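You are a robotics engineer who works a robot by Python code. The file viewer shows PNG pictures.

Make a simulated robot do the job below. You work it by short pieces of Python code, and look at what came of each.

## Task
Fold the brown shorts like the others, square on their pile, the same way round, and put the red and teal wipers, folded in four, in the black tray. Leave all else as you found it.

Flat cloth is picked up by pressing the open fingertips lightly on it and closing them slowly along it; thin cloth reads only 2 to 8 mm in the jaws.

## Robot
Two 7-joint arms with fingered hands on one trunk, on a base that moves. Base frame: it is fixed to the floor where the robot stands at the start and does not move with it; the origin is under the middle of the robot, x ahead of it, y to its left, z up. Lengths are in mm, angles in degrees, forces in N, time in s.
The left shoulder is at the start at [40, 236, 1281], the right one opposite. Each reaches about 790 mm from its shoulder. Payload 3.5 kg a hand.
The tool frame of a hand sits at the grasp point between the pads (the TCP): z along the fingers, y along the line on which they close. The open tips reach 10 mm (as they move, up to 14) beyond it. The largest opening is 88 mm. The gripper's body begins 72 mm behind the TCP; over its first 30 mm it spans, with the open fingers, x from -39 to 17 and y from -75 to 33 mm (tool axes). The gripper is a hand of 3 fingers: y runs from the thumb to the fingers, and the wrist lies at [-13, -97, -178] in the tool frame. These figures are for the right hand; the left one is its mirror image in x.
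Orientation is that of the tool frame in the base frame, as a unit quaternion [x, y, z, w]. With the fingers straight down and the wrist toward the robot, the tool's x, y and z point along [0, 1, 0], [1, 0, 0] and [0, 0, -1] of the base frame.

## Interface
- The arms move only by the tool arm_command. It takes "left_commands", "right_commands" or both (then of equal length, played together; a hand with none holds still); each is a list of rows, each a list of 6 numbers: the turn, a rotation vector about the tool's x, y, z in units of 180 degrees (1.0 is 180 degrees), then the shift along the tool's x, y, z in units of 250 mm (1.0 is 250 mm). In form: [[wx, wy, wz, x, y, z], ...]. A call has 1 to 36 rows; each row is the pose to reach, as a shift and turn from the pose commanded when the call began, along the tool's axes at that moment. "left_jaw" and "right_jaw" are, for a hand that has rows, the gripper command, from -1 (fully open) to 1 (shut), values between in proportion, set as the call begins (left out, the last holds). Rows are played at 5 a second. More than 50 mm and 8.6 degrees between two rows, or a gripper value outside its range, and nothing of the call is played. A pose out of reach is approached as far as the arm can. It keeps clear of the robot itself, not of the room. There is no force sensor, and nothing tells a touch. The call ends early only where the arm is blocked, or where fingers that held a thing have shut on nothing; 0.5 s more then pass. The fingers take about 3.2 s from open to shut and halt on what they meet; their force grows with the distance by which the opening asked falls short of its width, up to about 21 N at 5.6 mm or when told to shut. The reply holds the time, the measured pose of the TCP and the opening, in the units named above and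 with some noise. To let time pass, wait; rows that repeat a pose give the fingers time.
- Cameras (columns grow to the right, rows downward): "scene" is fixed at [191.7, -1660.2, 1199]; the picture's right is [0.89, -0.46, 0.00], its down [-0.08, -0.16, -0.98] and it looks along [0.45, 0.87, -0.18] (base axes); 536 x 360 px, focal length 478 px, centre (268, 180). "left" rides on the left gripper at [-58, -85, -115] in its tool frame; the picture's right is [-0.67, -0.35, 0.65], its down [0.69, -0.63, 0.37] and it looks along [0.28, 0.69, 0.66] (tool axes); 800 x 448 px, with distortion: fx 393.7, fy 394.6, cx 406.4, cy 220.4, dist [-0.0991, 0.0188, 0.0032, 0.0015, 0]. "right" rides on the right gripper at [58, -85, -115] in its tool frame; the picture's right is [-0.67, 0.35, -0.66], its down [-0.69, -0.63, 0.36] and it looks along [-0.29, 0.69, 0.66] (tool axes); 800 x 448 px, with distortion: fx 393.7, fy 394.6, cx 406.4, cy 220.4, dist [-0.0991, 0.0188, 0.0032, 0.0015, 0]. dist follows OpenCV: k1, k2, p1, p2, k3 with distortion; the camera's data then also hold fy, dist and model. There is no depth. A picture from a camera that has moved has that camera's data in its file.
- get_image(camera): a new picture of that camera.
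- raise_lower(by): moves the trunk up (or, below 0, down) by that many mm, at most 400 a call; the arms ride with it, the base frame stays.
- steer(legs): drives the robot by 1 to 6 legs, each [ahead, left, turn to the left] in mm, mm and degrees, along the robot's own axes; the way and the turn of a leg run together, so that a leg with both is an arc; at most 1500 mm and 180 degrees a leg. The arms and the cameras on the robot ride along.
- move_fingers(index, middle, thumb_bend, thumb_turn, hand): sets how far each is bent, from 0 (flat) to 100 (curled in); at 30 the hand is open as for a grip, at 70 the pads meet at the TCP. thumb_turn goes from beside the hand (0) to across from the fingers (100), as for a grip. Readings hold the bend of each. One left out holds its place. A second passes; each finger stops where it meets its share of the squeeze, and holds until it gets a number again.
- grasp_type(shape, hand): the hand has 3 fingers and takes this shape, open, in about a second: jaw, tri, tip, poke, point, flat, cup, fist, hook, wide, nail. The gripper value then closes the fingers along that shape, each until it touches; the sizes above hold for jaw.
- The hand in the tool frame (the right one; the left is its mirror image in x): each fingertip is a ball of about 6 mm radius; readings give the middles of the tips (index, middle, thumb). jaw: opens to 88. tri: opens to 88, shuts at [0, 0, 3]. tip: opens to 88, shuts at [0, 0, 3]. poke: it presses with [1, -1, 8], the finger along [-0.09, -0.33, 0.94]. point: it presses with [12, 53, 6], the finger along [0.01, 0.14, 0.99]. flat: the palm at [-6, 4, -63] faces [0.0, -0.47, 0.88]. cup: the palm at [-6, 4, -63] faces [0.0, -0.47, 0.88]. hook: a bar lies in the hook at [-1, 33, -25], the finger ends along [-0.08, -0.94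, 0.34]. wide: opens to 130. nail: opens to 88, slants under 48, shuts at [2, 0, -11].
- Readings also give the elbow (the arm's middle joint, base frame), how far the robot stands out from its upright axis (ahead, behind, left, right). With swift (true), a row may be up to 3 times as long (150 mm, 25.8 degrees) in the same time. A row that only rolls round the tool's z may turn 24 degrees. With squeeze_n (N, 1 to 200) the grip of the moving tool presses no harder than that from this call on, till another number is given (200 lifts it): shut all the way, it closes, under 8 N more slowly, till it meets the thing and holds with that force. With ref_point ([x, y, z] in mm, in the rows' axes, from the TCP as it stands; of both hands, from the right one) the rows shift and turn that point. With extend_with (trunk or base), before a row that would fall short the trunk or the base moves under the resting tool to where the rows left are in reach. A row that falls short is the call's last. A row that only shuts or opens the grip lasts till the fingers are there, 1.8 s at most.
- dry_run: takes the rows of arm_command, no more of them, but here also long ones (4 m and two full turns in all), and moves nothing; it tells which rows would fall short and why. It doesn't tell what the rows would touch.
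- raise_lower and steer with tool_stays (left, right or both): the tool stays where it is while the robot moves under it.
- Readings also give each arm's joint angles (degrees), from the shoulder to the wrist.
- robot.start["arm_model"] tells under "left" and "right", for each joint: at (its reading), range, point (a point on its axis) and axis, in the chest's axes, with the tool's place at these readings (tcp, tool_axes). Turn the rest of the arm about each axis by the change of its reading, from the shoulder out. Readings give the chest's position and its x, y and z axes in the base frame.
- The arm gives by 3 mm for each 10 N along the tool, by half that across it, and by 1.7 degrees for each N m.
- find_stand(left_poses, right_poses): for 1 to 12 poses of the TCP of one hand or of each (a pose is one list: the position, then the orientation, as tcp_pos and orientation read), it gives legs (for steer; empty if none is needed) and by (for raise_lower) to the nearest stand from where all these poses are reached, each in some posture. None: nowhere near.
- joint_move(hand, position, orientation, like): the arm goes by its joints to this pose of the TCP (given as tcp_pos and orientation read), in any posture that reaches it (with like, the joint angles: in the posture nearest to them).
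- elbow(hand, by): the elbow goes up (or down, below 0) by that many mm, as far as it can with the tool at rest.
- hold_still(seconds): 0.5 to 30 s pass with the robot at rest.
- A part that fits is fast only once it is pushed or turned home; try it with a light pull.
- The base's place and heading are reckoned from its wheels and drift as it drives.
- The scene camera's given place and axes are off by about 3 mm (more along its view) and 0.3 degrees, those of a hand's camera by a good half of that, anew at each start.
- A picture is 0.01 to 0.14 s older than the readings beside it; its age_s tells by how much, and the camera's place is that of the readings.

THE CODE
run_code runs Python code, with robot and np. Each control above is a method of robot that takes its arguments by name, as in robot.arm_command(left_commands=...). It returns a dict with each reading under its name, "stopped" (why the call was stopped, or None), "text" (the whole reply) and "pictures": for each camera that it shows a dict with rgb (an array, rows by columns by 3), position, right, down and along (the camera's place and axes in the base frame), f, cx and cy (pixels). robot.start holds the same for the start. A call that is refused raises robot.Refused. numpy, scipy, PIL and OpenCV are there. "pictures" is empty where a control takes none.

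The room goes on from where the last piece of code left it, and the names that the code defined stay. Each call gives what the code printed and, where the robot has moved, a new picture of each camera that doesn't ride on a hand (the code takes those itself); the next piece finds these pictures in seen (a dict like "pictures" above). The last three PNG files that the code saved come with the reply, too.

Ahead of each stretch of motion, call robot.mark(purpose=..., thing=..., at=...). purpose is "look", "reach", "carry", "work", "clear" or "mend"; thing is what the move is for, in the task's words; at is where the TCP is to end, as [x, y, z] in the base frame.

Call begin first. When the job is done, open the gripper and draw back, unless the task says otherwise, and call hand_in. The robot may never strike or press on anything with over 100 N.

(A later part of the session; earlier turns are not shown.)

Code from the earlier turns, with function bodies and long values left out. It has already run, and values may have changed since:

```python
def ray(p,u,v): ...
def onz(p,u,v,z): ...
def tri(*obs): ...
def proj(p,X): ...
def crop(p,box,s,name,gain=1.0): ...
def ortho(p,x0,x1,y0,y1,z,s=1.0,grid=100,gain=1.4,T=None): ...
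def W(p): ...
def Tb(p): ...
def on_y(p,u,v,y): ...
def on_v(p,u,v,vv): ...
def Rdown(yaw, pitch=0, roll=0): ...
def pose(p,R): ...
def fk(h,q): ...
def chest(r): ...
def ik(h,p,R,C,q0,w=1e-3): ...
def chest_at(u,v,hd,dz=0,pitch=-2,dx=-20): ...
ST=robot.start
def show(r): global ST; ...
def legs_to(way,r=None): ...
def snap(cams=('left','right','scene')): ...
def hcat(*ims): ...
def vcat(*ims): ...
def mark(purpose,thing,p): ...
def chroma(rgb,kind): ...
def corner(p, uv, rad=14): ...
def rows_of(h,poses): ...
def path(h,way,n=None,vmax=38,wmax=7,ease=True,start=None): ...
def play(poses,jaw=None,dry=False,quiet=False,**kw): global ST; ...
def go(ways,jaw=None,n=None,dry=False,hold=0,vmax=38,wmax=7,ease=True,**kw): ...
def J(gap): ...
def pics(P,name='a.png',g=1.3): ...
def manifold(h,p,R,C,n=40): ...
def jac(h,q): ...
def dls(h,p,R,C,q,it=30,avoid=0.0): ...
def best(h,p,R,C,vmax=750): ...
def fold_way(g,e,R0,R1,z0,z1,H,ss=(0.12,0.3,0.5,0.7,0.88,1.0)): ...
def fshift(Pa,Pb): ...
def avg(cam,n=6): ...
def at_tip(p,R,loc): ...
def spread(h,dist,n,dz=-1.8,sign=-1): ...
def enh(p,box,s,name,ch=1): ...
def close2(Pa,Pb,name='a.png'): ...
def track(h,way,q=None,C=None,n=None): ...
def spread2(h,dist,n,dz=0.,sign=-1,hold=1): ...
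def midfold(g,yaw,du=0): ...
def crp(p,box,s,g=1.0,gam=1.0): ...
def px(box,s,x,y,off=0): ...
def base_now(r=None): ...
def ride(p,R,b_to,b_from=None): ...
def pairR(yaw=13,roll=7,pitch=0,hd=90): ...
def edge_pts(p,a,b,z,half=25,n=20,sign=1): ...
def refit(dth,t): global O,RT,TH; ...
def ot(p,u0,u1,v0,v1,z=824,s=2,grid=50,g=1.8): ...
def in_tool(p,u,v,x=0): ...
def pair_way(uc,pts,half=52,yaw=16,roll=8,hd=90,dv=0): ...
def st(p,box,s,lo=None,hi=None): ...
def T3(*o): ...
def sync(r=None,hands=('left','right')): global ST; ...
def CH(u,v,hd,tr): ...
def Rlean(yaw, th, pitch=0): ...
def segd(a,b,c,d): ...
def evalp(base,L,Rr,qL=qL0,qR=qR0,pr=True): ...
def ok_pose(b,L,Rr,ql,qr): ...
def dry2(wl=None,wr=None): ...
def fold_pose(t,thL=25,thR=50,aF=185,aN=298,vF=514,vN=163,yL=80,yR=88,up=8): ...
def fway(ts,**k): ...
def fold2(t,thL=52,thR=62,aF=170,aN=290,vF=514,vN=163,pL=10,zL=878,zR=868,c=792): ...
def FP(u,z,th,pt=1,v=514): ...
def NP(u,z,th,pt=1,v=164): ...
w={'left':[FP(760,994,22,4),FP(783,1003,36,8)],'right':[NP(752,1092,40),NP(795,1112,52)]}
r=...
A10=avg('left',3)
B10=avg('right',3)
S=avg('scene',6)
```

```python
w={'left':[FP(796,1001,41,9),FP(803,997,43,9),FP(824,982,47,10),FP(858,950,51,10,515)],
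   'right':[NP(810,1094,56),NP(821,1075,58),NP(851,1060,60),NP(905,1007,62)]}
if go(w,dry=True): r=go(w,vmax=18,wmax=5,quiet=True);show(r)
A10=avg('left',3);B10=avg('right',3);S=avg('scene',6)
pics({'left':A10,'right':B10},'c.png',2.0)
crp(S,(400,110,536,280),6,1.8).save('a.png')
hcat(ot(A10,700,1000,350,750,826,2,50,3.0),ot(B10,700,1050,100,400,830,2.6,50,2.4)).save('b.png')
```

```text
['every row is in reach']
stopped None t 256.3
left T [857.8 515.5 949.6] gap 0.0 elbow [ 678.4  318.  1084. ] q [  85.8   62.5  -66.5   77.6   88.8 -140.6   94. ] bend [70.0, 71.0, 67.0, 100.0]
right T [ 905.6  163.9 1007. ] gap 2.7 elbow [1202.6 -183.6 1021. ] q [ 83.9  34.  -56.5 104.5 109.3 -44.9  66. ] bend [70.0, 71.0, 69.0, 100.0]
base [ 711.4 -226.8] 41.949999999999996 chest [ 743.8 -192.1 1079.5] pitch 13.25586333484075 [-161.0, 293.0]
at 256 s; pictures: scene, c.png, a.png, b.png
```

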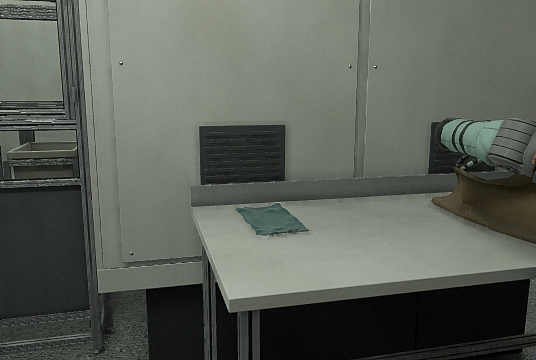

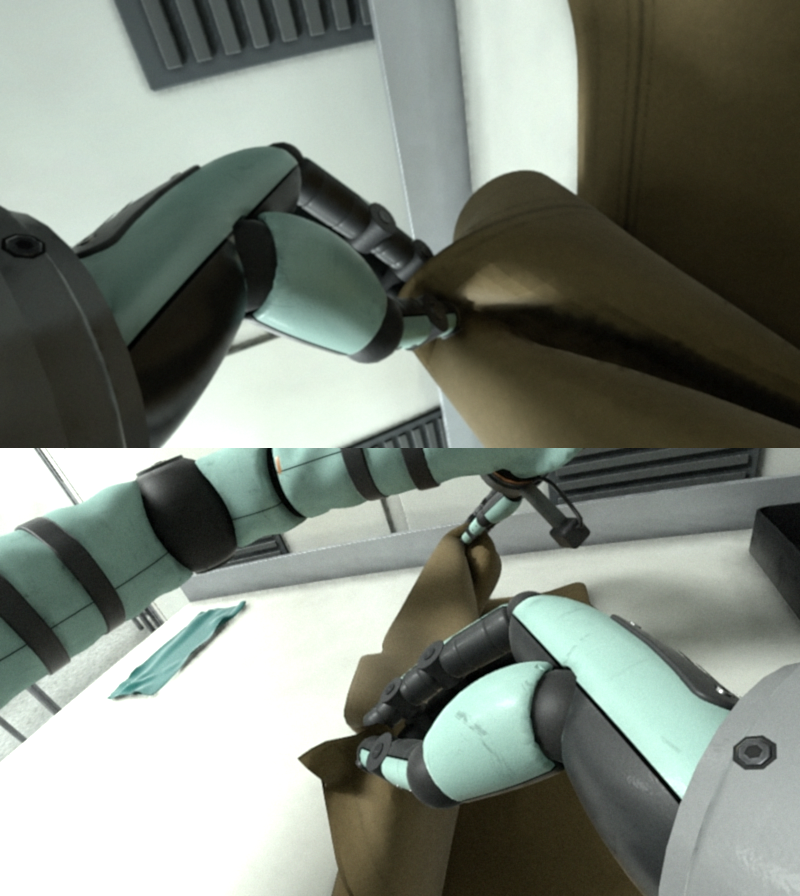

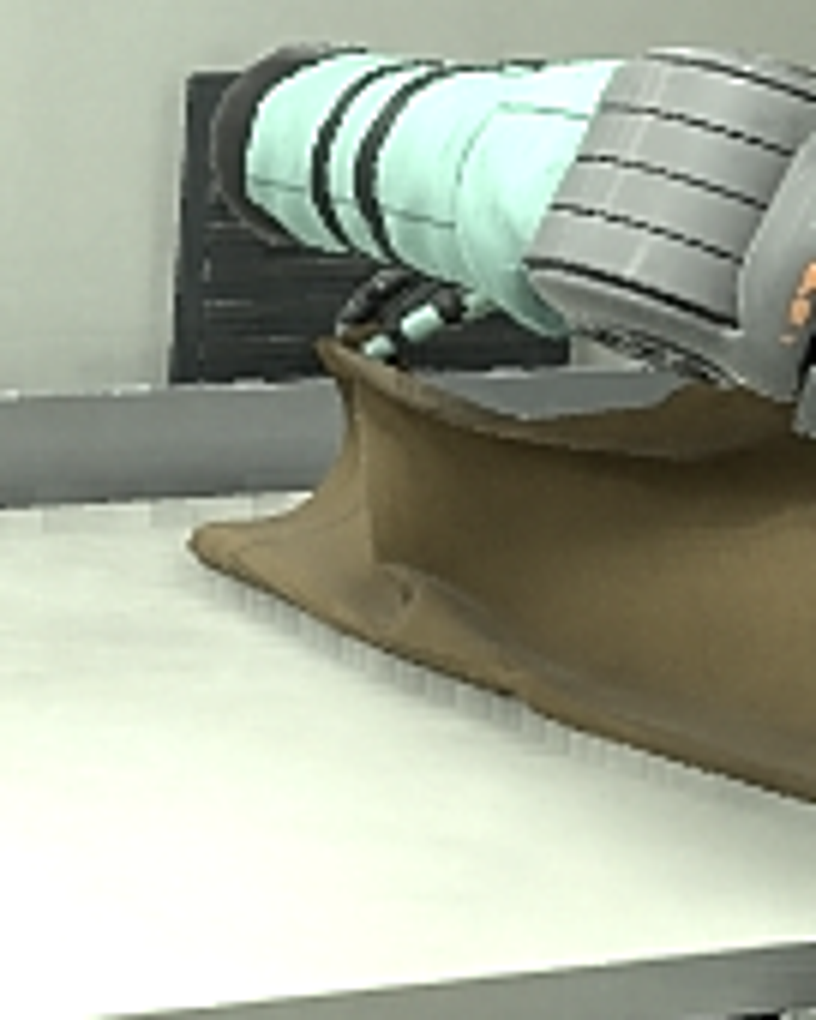

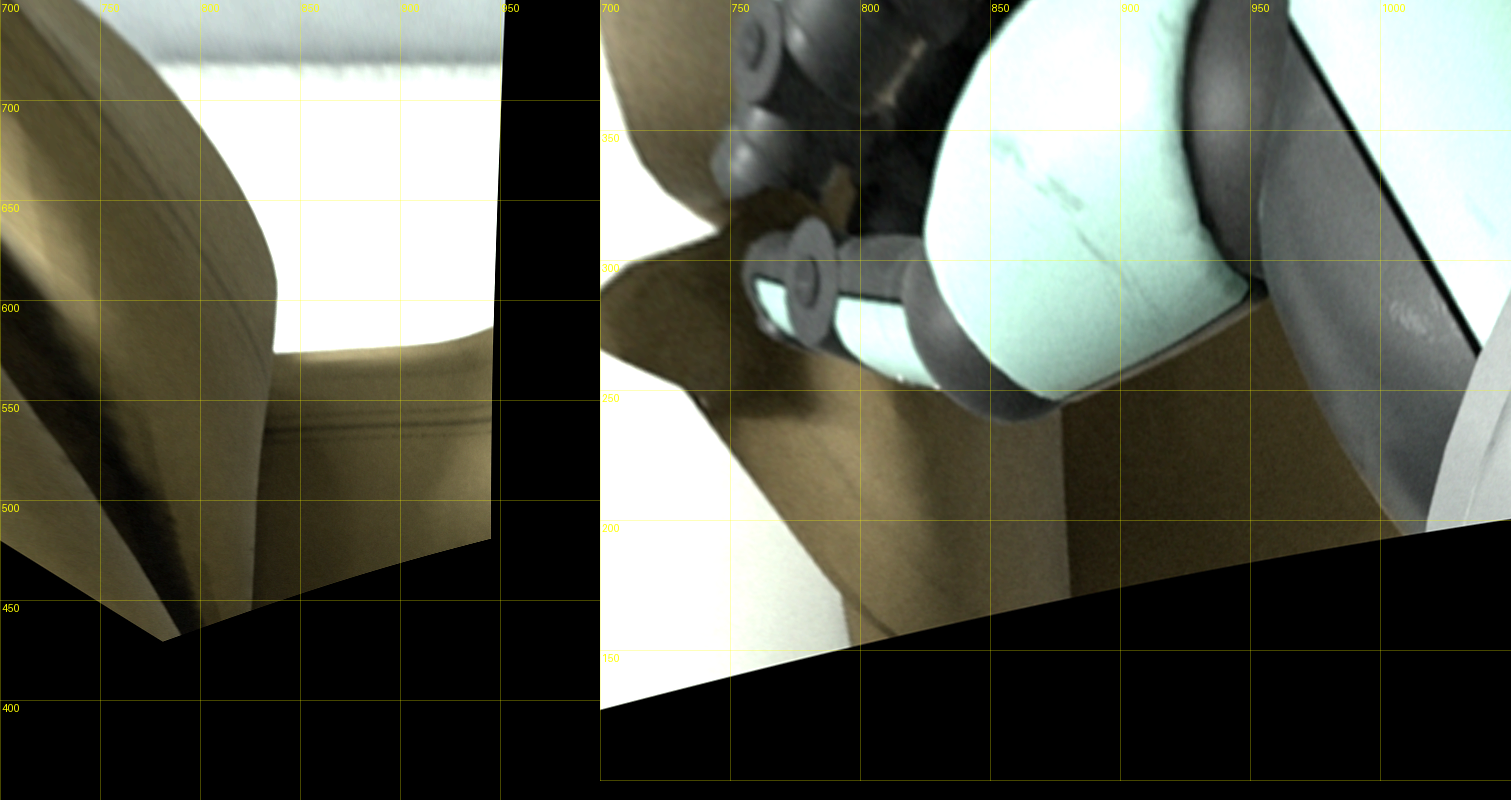

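```python
w={'left':[FP(874,946,52,10,515),FP(890,934,52,10,516)],
   'right':[NP(935,1005,62),NP(962,988,62)]}
r=go(w,vmax=16,wmax=5,quiet=True);show(r)
A11=avg('left',3);B11=avg('right',3);S1=avg('scene',6)
pics({'left':A11,'right':B11},'c.png',2.0)
hcat(crp(S,(420,160,536,260),6,1.8),crp(S1,(420,160,536,260),6,1.8)).save('a.png')
hcat(ot(A11,700,1000,350,750,826,2,50,3.0),ot(B11,700,1050,100,400,830,2.6,50,2.4)).save('b.png')
```

```text
stopped None t 258.3
left T [890.3 516.2 933.7] gap 0.0 elbow [ 715.   309.4 1072. ] q [  86.9   55.   -67.6   68.4   84.  -137.5   90.6] bend [70.0, 71.0, 67.0, 100.0]
right T [962.  163.5 987.7] gap 2.7 elbow [1208.4 -205.9 1001. ] q [ 78.3  36.3 -52.1  98.9 119.9 -51.2  53.2] bend [70.0, 71.0, 69.0, 100.0]
base [ 711.4 -226.8] 41.949999999999996 chest [ 744.3 -192.2 1079.5] pitch 13.2794101426589 [-161.0, 293.0]
at 259 s; pictures: scene, c.png, a.png, b.png
```

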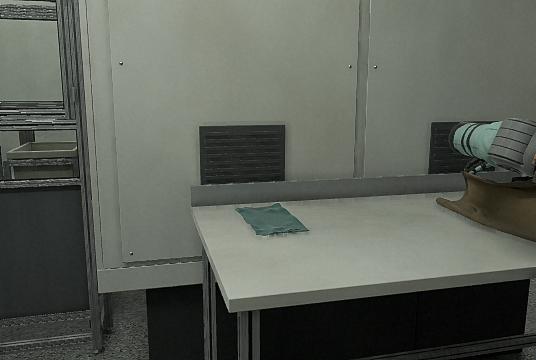

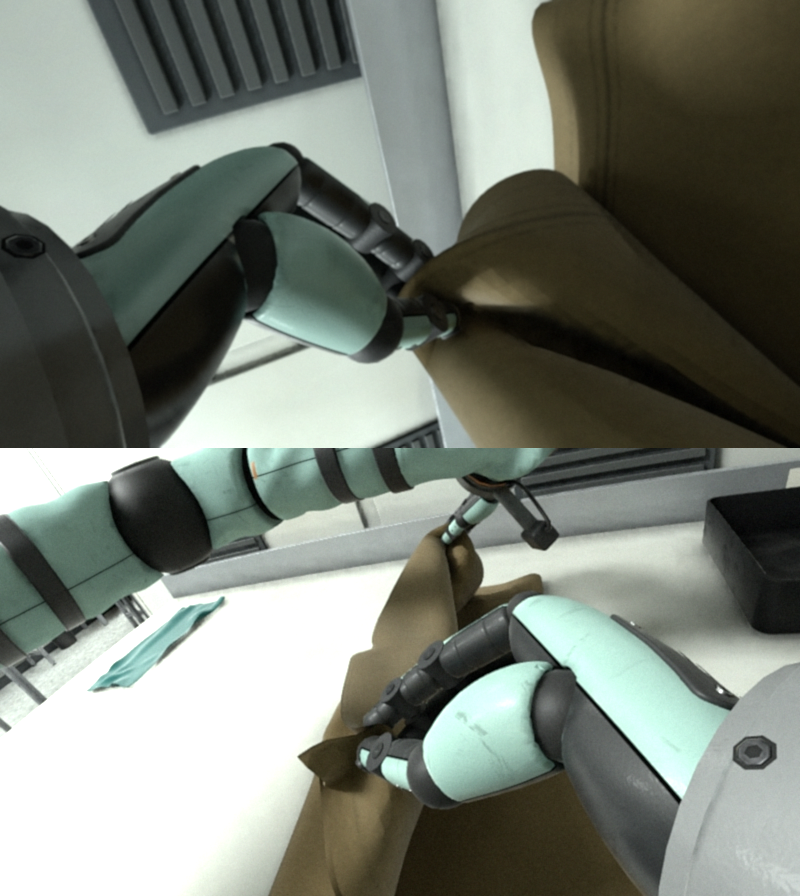

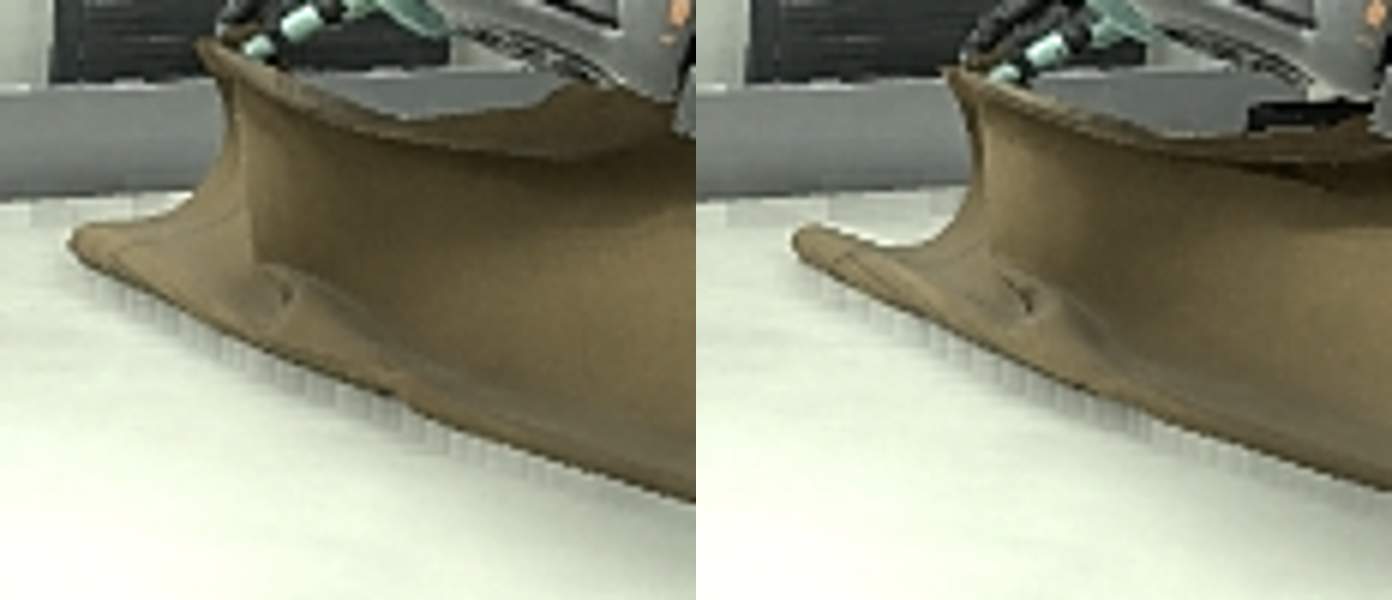

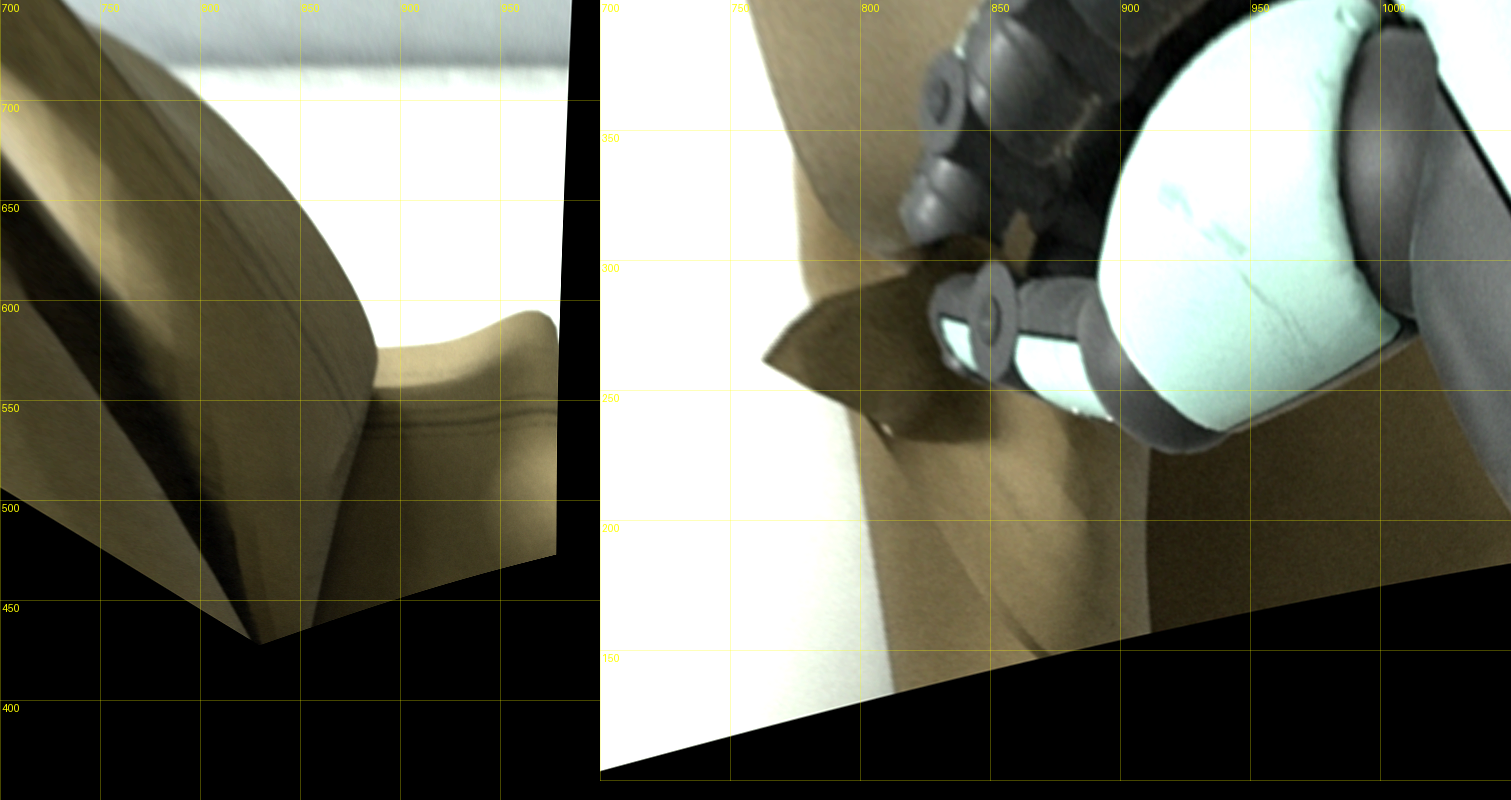

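```python
w={'left':[FP(920,906,53,10,517),FP(950,880,54,10,517)],
   'right':[NP(1015,928,62),NP(1064,874,62)]}
if go(w,dry=True): r=go(w,vmax=20,wmax=5,quiet=True);show(r)
A11=avg('left',3);B11=avg('right',3);S1=avg('scene',6)
pics({'left':A11,'right':B11},'c.png',2.0)
crp(S1,(420,160,536,260),7,1.8).save('a.png')
ot(B11,750,1150,60,620,832,1.8,50,2.0).save('b.png')
```

```text
['every row is in reach']
stopped None t 262.1
left T [950.4 518.  879.5] gap 0.0 elbow [ 801.   265.4 1044. ] q [  89.1   36.1  -72.3   39.7   70.  -120.    77.1] bend [70.0, 71.0, 67.0, 100.0]
right T [1064.1  164.   874.5] gap 2.4 elbow [1190.2 -226.1  939. ] q [ 66.1  32.5 -46.   77.  133.1 -65.4  26.1] bend [70.0, 71.0, 69.0, 100.0]
base [ 711.4 -226.8] 41.949999999999996 chest [ 744.7 -192.4 1079.5] pitch 13.2794101426589 [-161.0, 293.0]
at 262 s; pictures: scene, c.png, a.png, b.png
```

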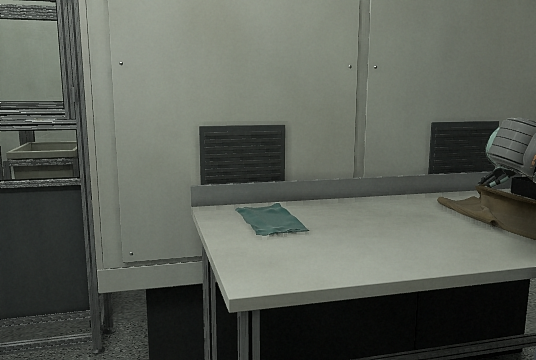

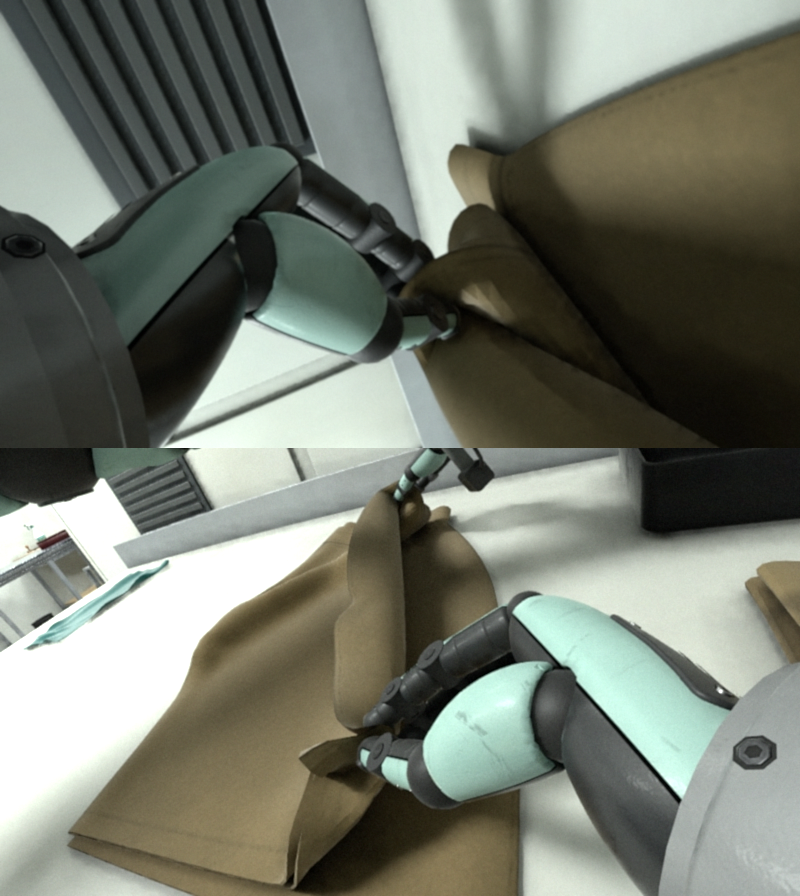

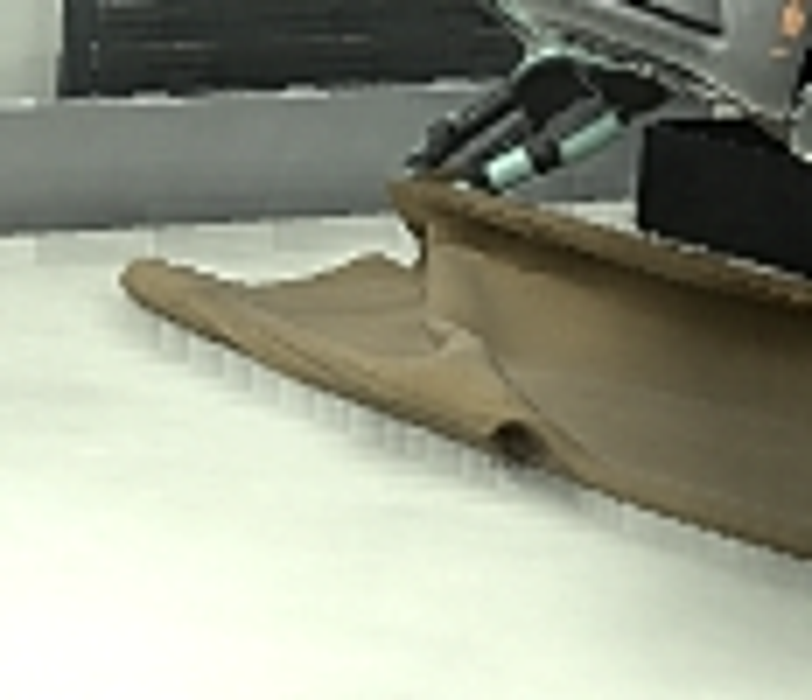

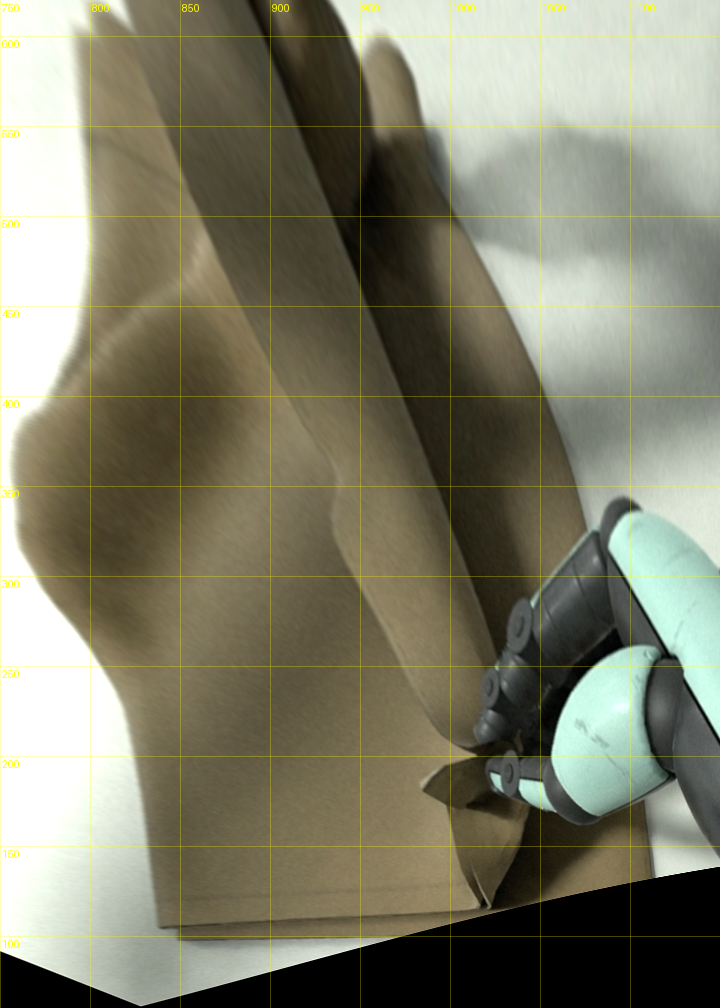

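```python
mark('clear','brown shorts',(1090,150,950))
w={'left':[FP(956,879,54,12,526)],'right':[NP(1074,872,62,1,152)]}
r=go(w,jaw={'left':J(58),'right':J(58)},n=10,quiet=True)
A12=avg('left',2);B12=avg('right',2)
w={'left':[FP(972,900,48,12,522),FP(975,950,30,8,500)],'right':[NP(1094,892,56,1,150),NP(1105,950,34,1,135)]}
if go(w,dry=True): r=go(w,vmax=18,wmax=5,quiet=True);show(r)
A11=avg('left',3);B11=avg('right',3);S1=avg('scene',6)
pics({'left':A12,'right':B12},'a.png',2.0)
pics({'left':A11,'right':B11},'c.png',2.0)
ot(B11,750,1150,60,620,832,1.8,50,2.0).save('b.png')
```

```text
['every row is in reach']
stopped None t 266.9
left T [975.  500.3 950. ] gap 57.8 elbow [ 750.2  297.5 1086. ] q [  92.1   49.4  -63.2   61.5   81.8 -124.3   93.4] bend [43.0, 44.0, 45.0, 99.0]
right T [1105.9  134.8  950.3] gap 58.9 elbow [1232.9 -248.7 1031. ] q [ 80.   47.2 -49.8  93.2 118.9 -69.7  40.8] bend [44.0, 44.0, 43.0, 99.0]
base [ 711.4 -226.8] 41.949999999999996 chest [ 745.  -192.3 1078.6] pitch 13.350064289291957 [-161.0, 293.0]
at 267 s; pictures: scene, a.png, c.png, b.png
```

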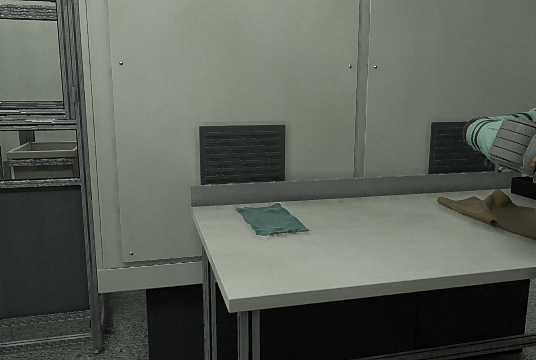

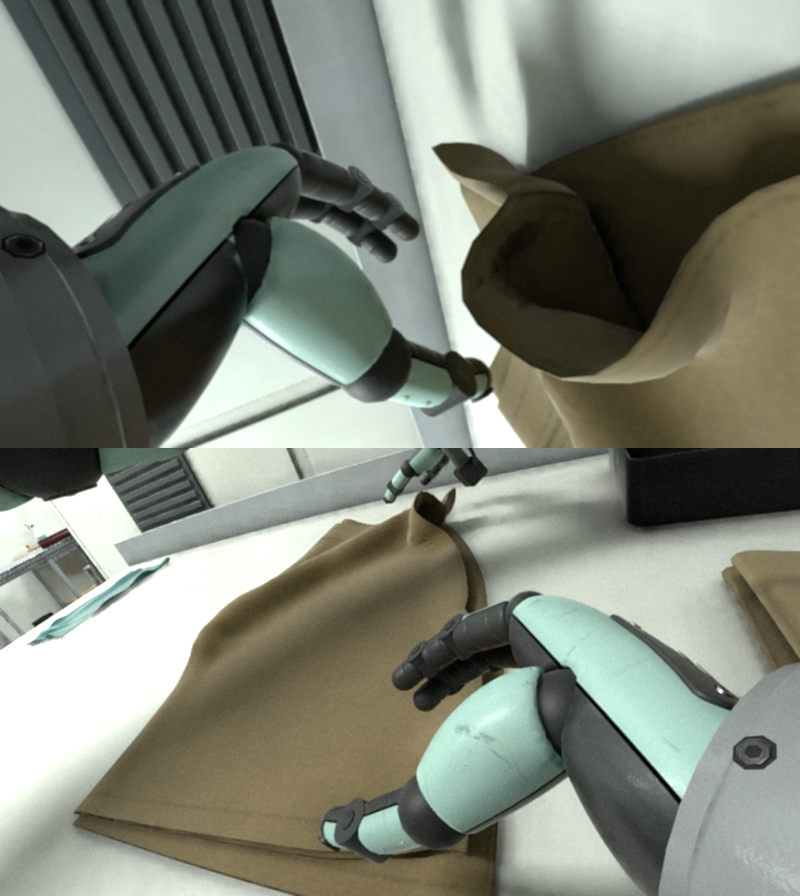

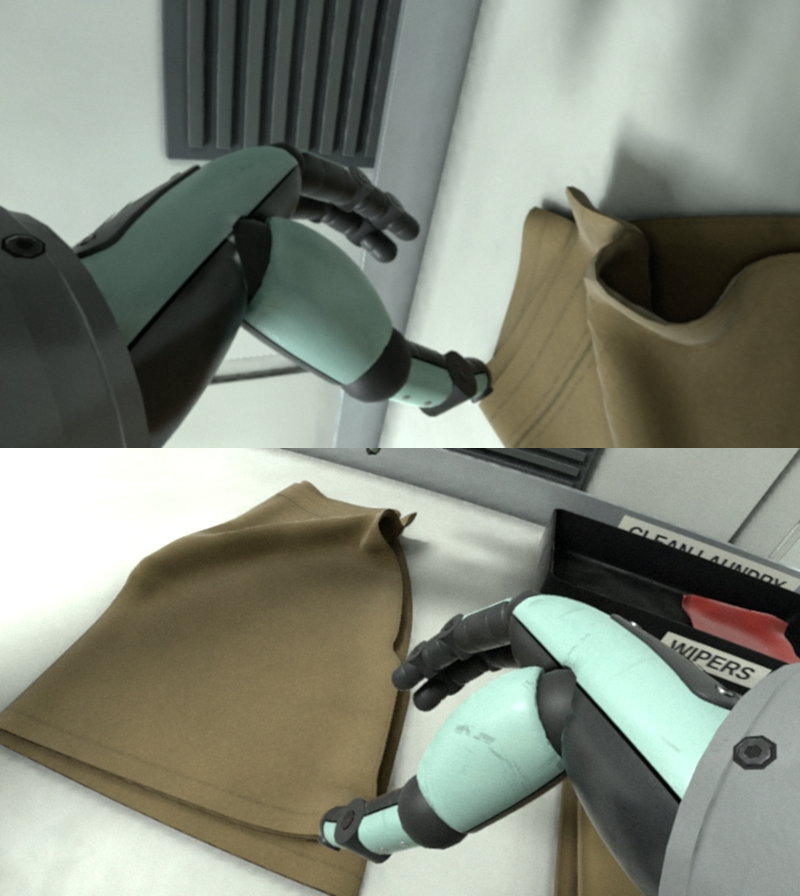

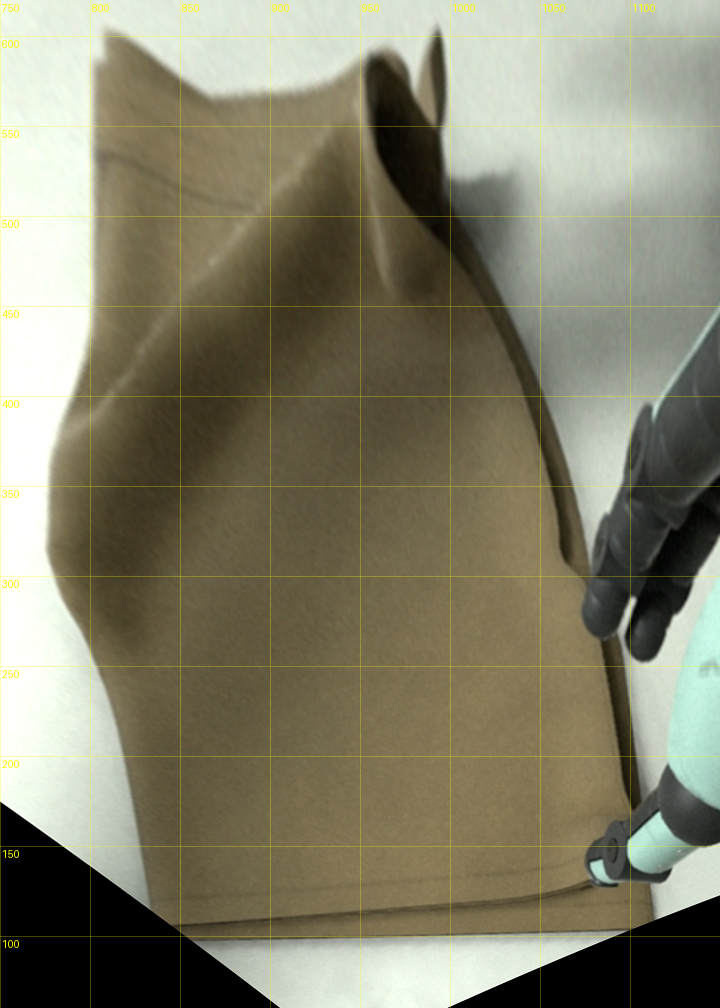

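```python
mark('reach','brown shorts',(930,312,900))
r=robot.steer(legs=legs_to([(932,-390,90)]));sync(r);show(r)
RL,RR=pairR(4,0,1,91)
w={'left':[((835,290,935),RL)],'right':[((1030,296,935),RR)]}
if go(w,dry=True): r=go(w,jaw={'left':J(80),'right':J(80)},vmax=36,quiet=True);show(r)
A13=avg('left',6);B13=avg('right',6);S2=avg('scene',6)
pics({'left':A13,'right':B13},'c.png',1.7)
hcat(ot(A13,740,1160,150,760,832,1.7,50,2.0),ot(B13,740,1160,150,760,832,1.7,50,2.0)).save('b.png')
```

```text
stopped None t 269.3
left T [552.9 282.  951.3] gap 57.8 elbow [ 559.4  -20.3 1086. ] q [  92.1   49.5  -63.2   61.6   81.9 -124.4   93.4] bend [43.0, 44.0, 45.0, 99.0]
right T [916.4 145.7 950.6] gap 58.9 elbow [1289.4   -5.6 1031. ] q [ 80.   47.1 -49.8  93.1 119.  -69.7  40.7] bend [44.0, 44.0, 43.0, 99.0]
base [ 930.7 -383.3] 91.75 chest [ 932.6 -341.6 1078.6] pitch 13.308846864990992 [-160.0, 294.0]
['every row is in reach']
stopped None t 272.7
left T [833.3 291.  933.9] gap 80.5 elbow [ 609.9   -3.4 1049. ] q [ 87.9  37.  -51.7  77.4  77.6 -94.8  77.4] bend [33.0, 34.0, 33.0, 98.0]
right T [1027.9  295.8  934.6] gap 79.1 elbow [1268.2    7.3 1095. ] q [ 94.8  47.8 -67.3  81.7  83.9 -83.8  79.4] bend [34.0, 34.0, 33.0, 98.0]
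base [ 930.7 -383.3] 91.75 chest [ 931.  -340.7 1078.6] pitch 13.361841987794088 [-160.0, 294.0]
at 273 s; pictures: scene, c.png, b.png
```

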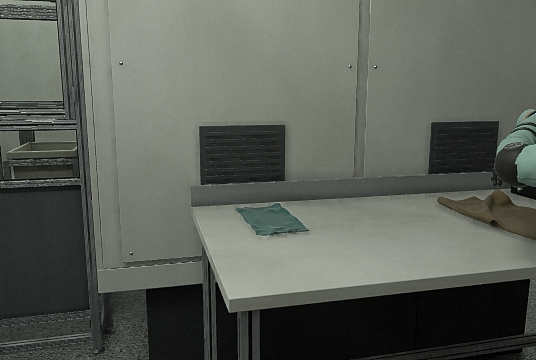

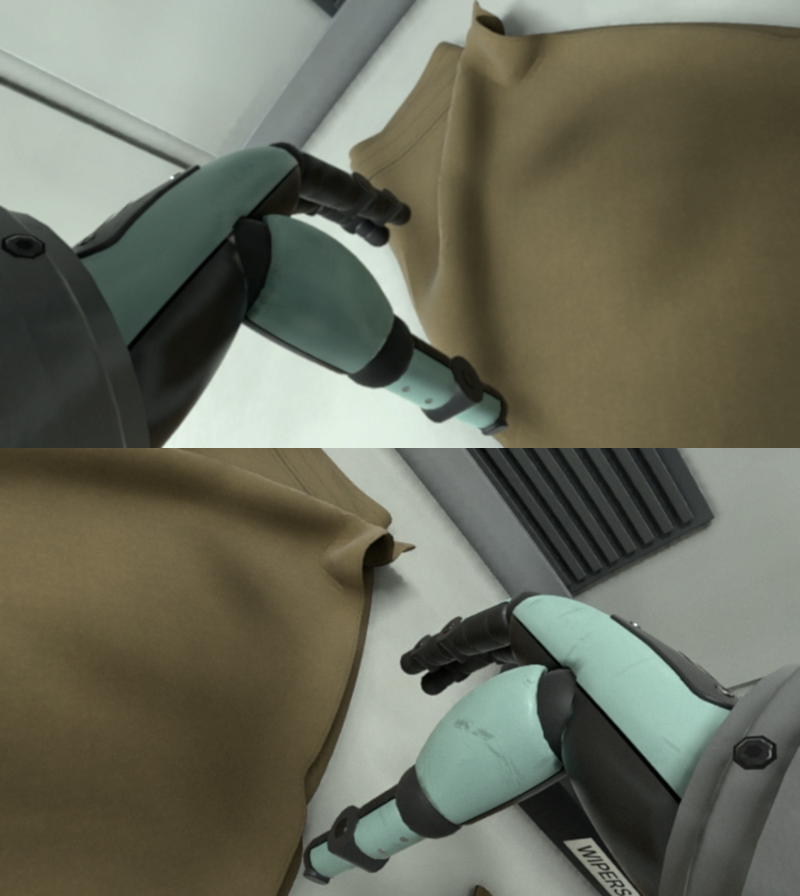

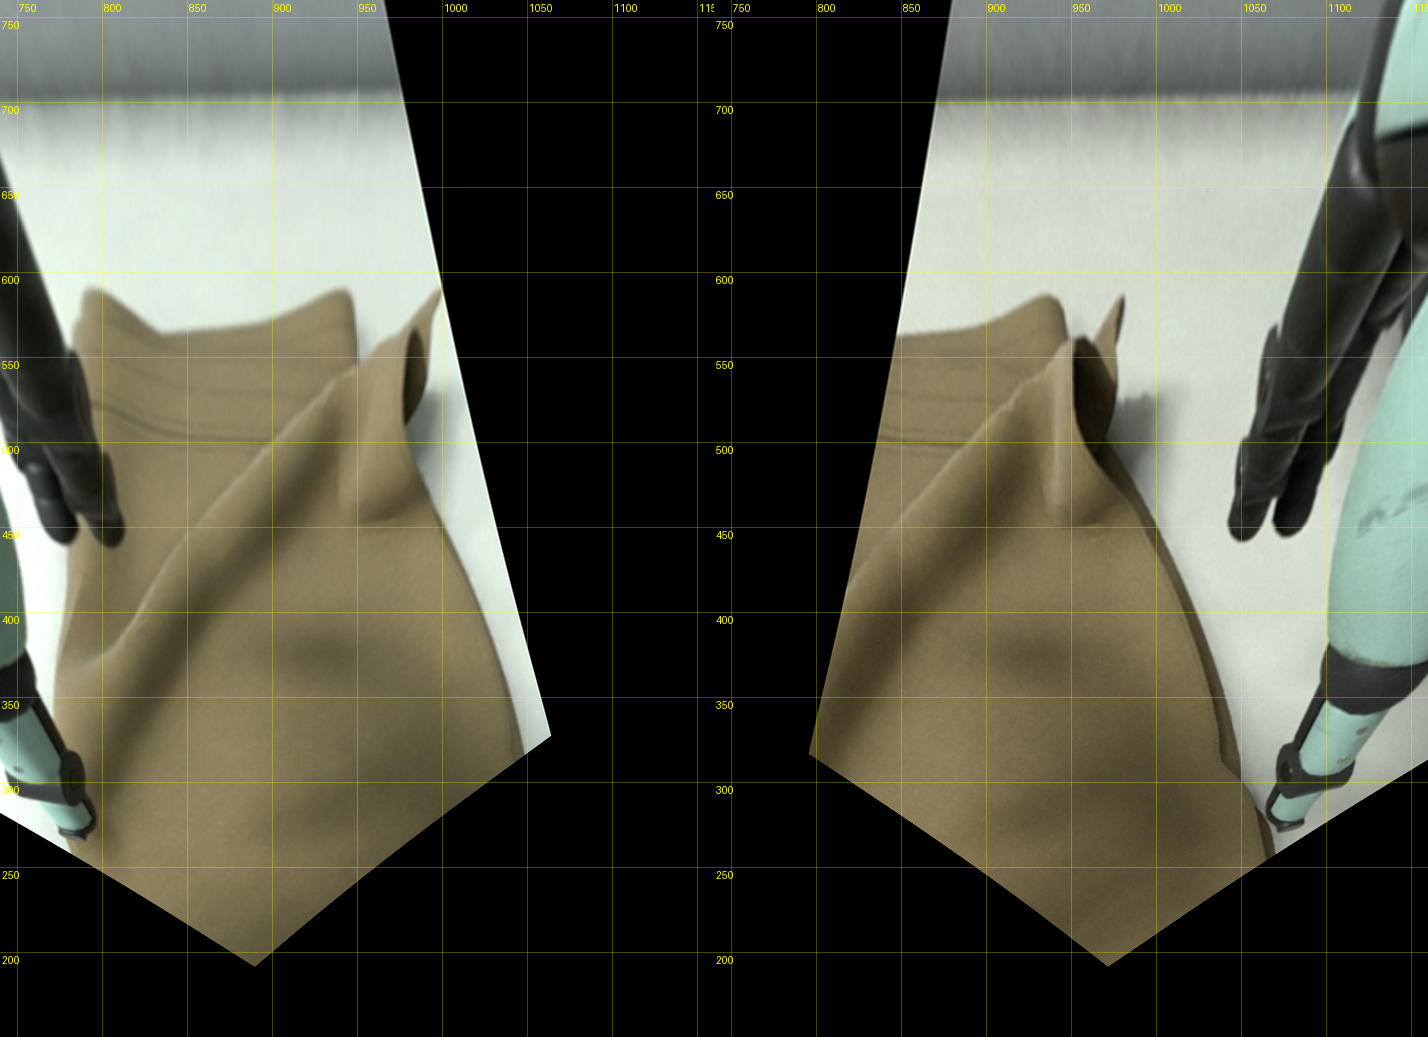

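```python
for p,a,b in ((A13,(790,724),(960,728)),(B13,(890,724),(1110,730))):
    E=edge_pts(p,a,b,822,half=16,n=14,sign=1);k=np.polyfit(E[:,0],E[:,1],1);print(np.degrees(k[0]),np.polyval(k,900))
refit(1.4,(-17,-22));show(ST)
hcat(ot(A13,760,1160,180,620,836,1.8,20,2.0),ot(B13,760,1160,180,620,836,1.8,20,2.0)).save('b.png')
crp(S2,(420,170,536,250),9,1.8).save('a.png')
```

```text
1.7069738117967217 727.0842374368589
1.2835031049061285 723.973962394537
stopped None t 272.7
left T [857.7 292.2 933.9] gap 80.5 elbow [ 627.2    3.3 1049. ] q [ 87.9  37.  -51.7  77.4  77.6 -94.8  77.4] bend [33.0, 34.0, 33.0, 98.0]
right T [1052.4  292.2  934.6] gap 79.1 elbow [1285.6   -2.1 1095. ] q [ 94.8  47.8 -67.3  81.7  83.9 -83.8  79.4] bend [34.0, 34.0, 33.0, 98.0]
base [ 938.6 -384.3] 90.35 chest [ 940.  -341.7 1078.6] pitch 13.361841987794088 [-160.0, 294.0]
at 273 s; pictures: b.png, a.png
```

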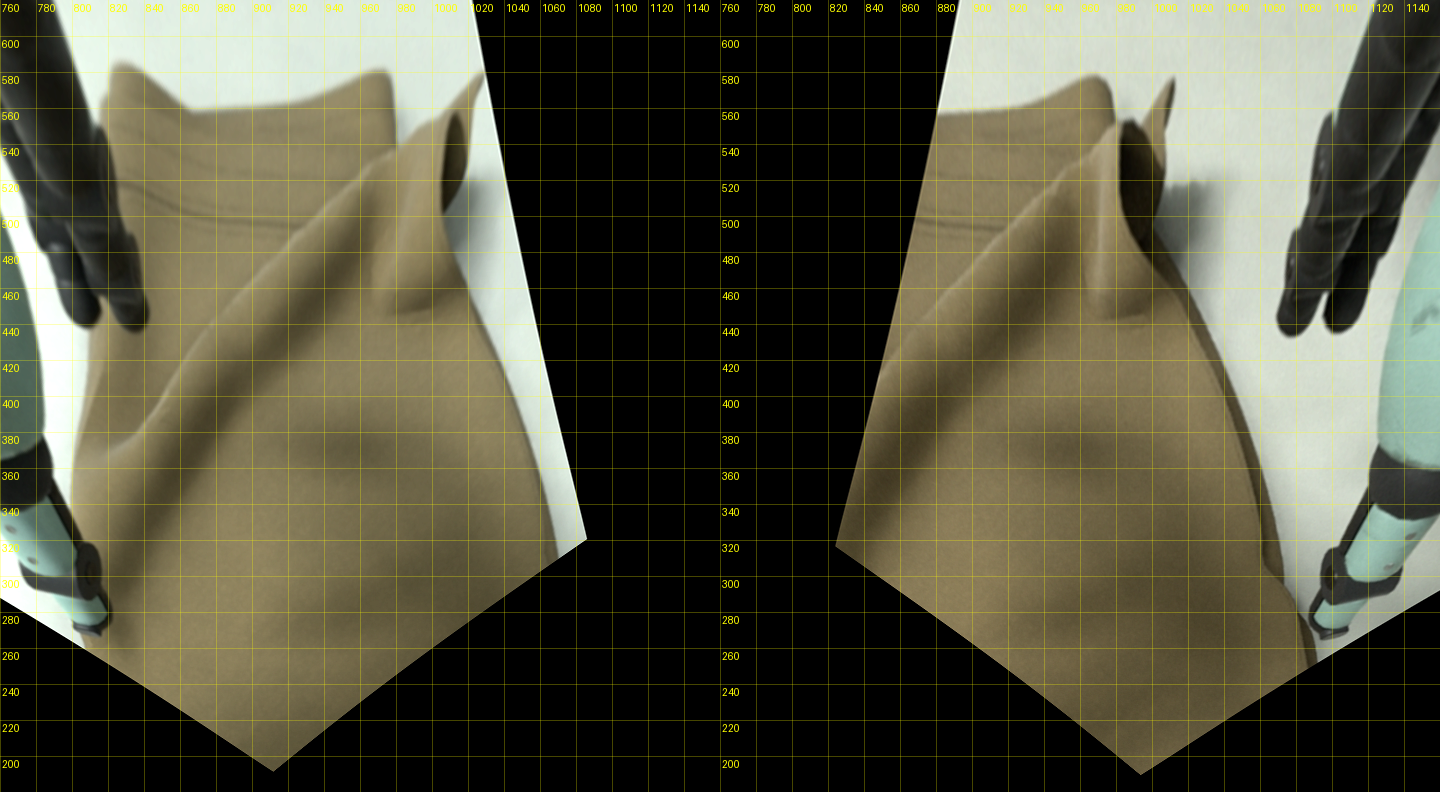

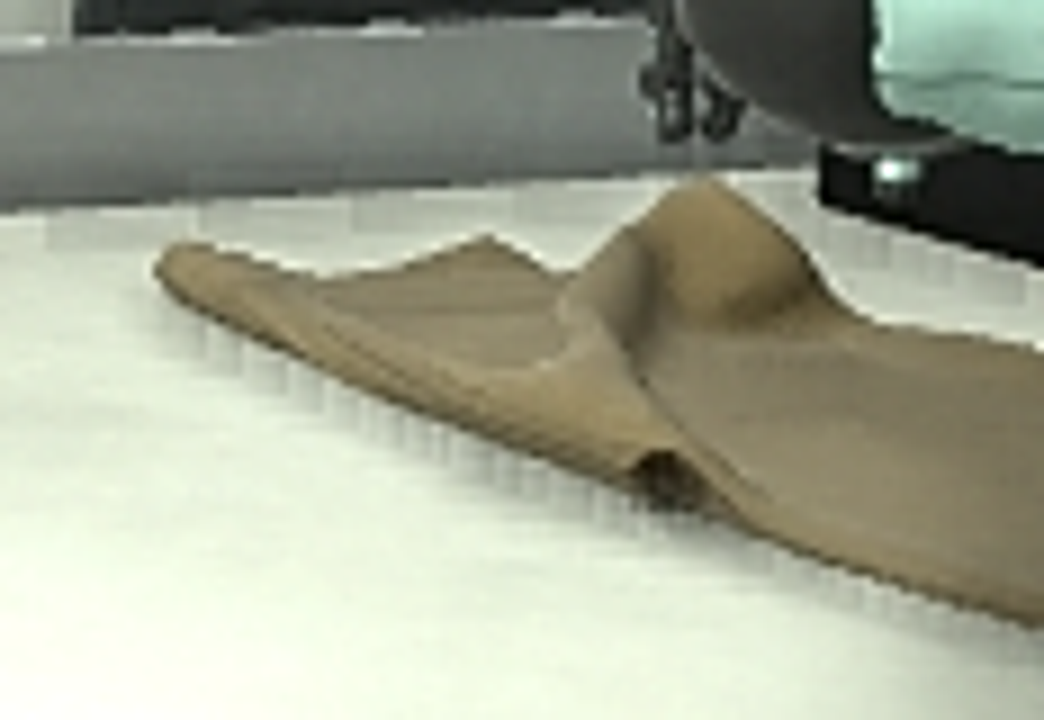

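```python
RL,RR=pairR(2,0,1,92)
PL0=np.array([849,306,832.4]);PR0=np.array([1024,314,832.4])
w={'left':[(PL0+[1,-2,40],RL),(PL0+[0,0,12],RL),(PL0,RL)],'right':[(PR0+[4,-3,40],RR),(PR0+[0,0,12],RR),(PR0,RR)]}
r=go(w,vmax=16,hold=1)
A14=avg('left',3);B14=avg('right',3)
pics({'left':A14,'right':B14},'c.png',1.7)
```

```text
stopped None t 275.3
left T [847.3 307.  833.5] gap 80.5 elbow [ 635.8   -4.2 1003. ] q [ 80.7  33.  -56.4  70.6  64.9 -82.5  77.7] bend [33.0, 34.0, 33.0, 97.0]
right T [1022.3  314.1  833. ] gap 79.1 elbow [1242.9    8.2 1038. ] q [ 87.7  36.4 -69.9  68.8  71.4 -72.2  75.5] bend [34.0, 33.0, 33.0, 98.0]
base [ 938.5 -384.3] 90.35 chest [ 939.8 -343.  1079.1] pitch 13.267636453527466 [-160.0, 294.0]
left err [-1.7  1.   1.1] tips [[-5.0, 46.5, 3.8], [10.0, 45.7, 2.1], [-0.1, -46.8, 2.7]]
right err [-1.7  0.1  0.6] tips [[4.9, 46.2, 3.4], [-9.1, 46.1, 3.3], [0.3, -45.7, 1.9]]
at 275 s; pictures: scene, c.png
```

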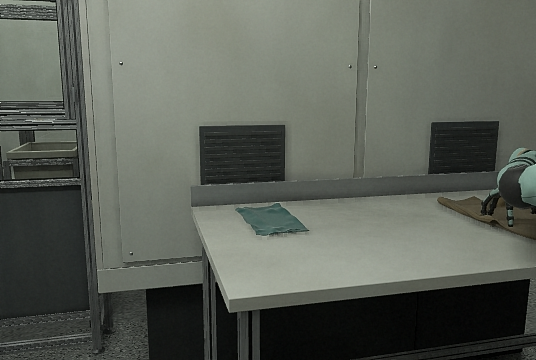

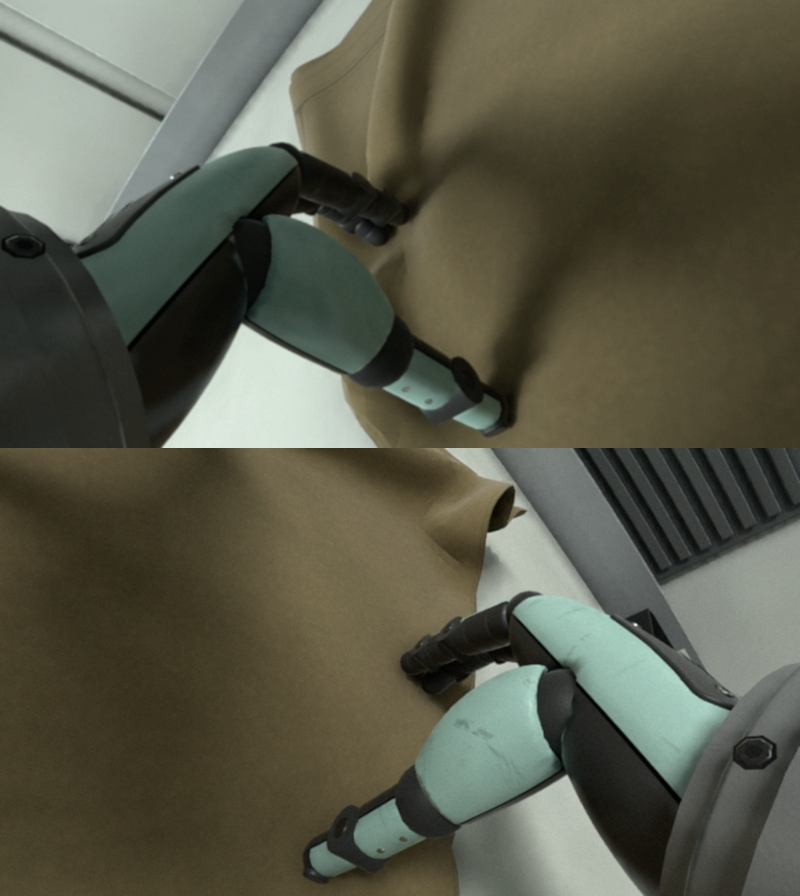

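```python
mark('work','brown shorts',(936,310,1110))
pl=[(W(PL0+[0,0,-1.0]),RL)]*18;pr=[(W(PR0+[0,0,-1.3]),RR)]*18
r=play({'left':pl,'right':pr},jaw={'left':1,'right':1},squeeze_n=17)
A14=avg('left',3);B14=avg('right',3);S2=avg('scene',6)
pics({'left':A14,'right':B14},'c.png',1.7)
crp(S2,(420,170,536,250),9,1.8).save('a.png')
```

```text
stopped None t 279.5
left T [847.3 307.  833.8] gap 38.9 elbow [ 635.8   -4.2 1002. ] q [ 80.6  33.  -56.4  70.5  64.6 -82.2  77.5] bend [39.0, 70.0, 59.0, 100.0]
right T [1021.7  314.1  834.1] gap 3.0 elbow [1241.9    8.  1038. ] q [ 87.8  36.3 -69.8  68.5  71.6 -72.2  75.3] bend [71.0, 71.0, 60.0, 100.0]
base [ 938.5 -384.3] 90.35 chest [ 939.7 -344.  1078.9] pitch 13.220547395650915 [-160.0, 294.0]
left err [-1.7  1.   2.4] tips [[-5.2, 36.8, 5.6], [8.7, 7.3, 0.6], [-0.9, -14.2, 1.9]]
right err [-2.3  0.1  3. ] tips [[4.9, 0.2, 2.3], [-9.7, 1.8, 2.7], [-1.2, -17.3, 3.1]]
at 281 s; pictures: scene, c.png, a.png
```

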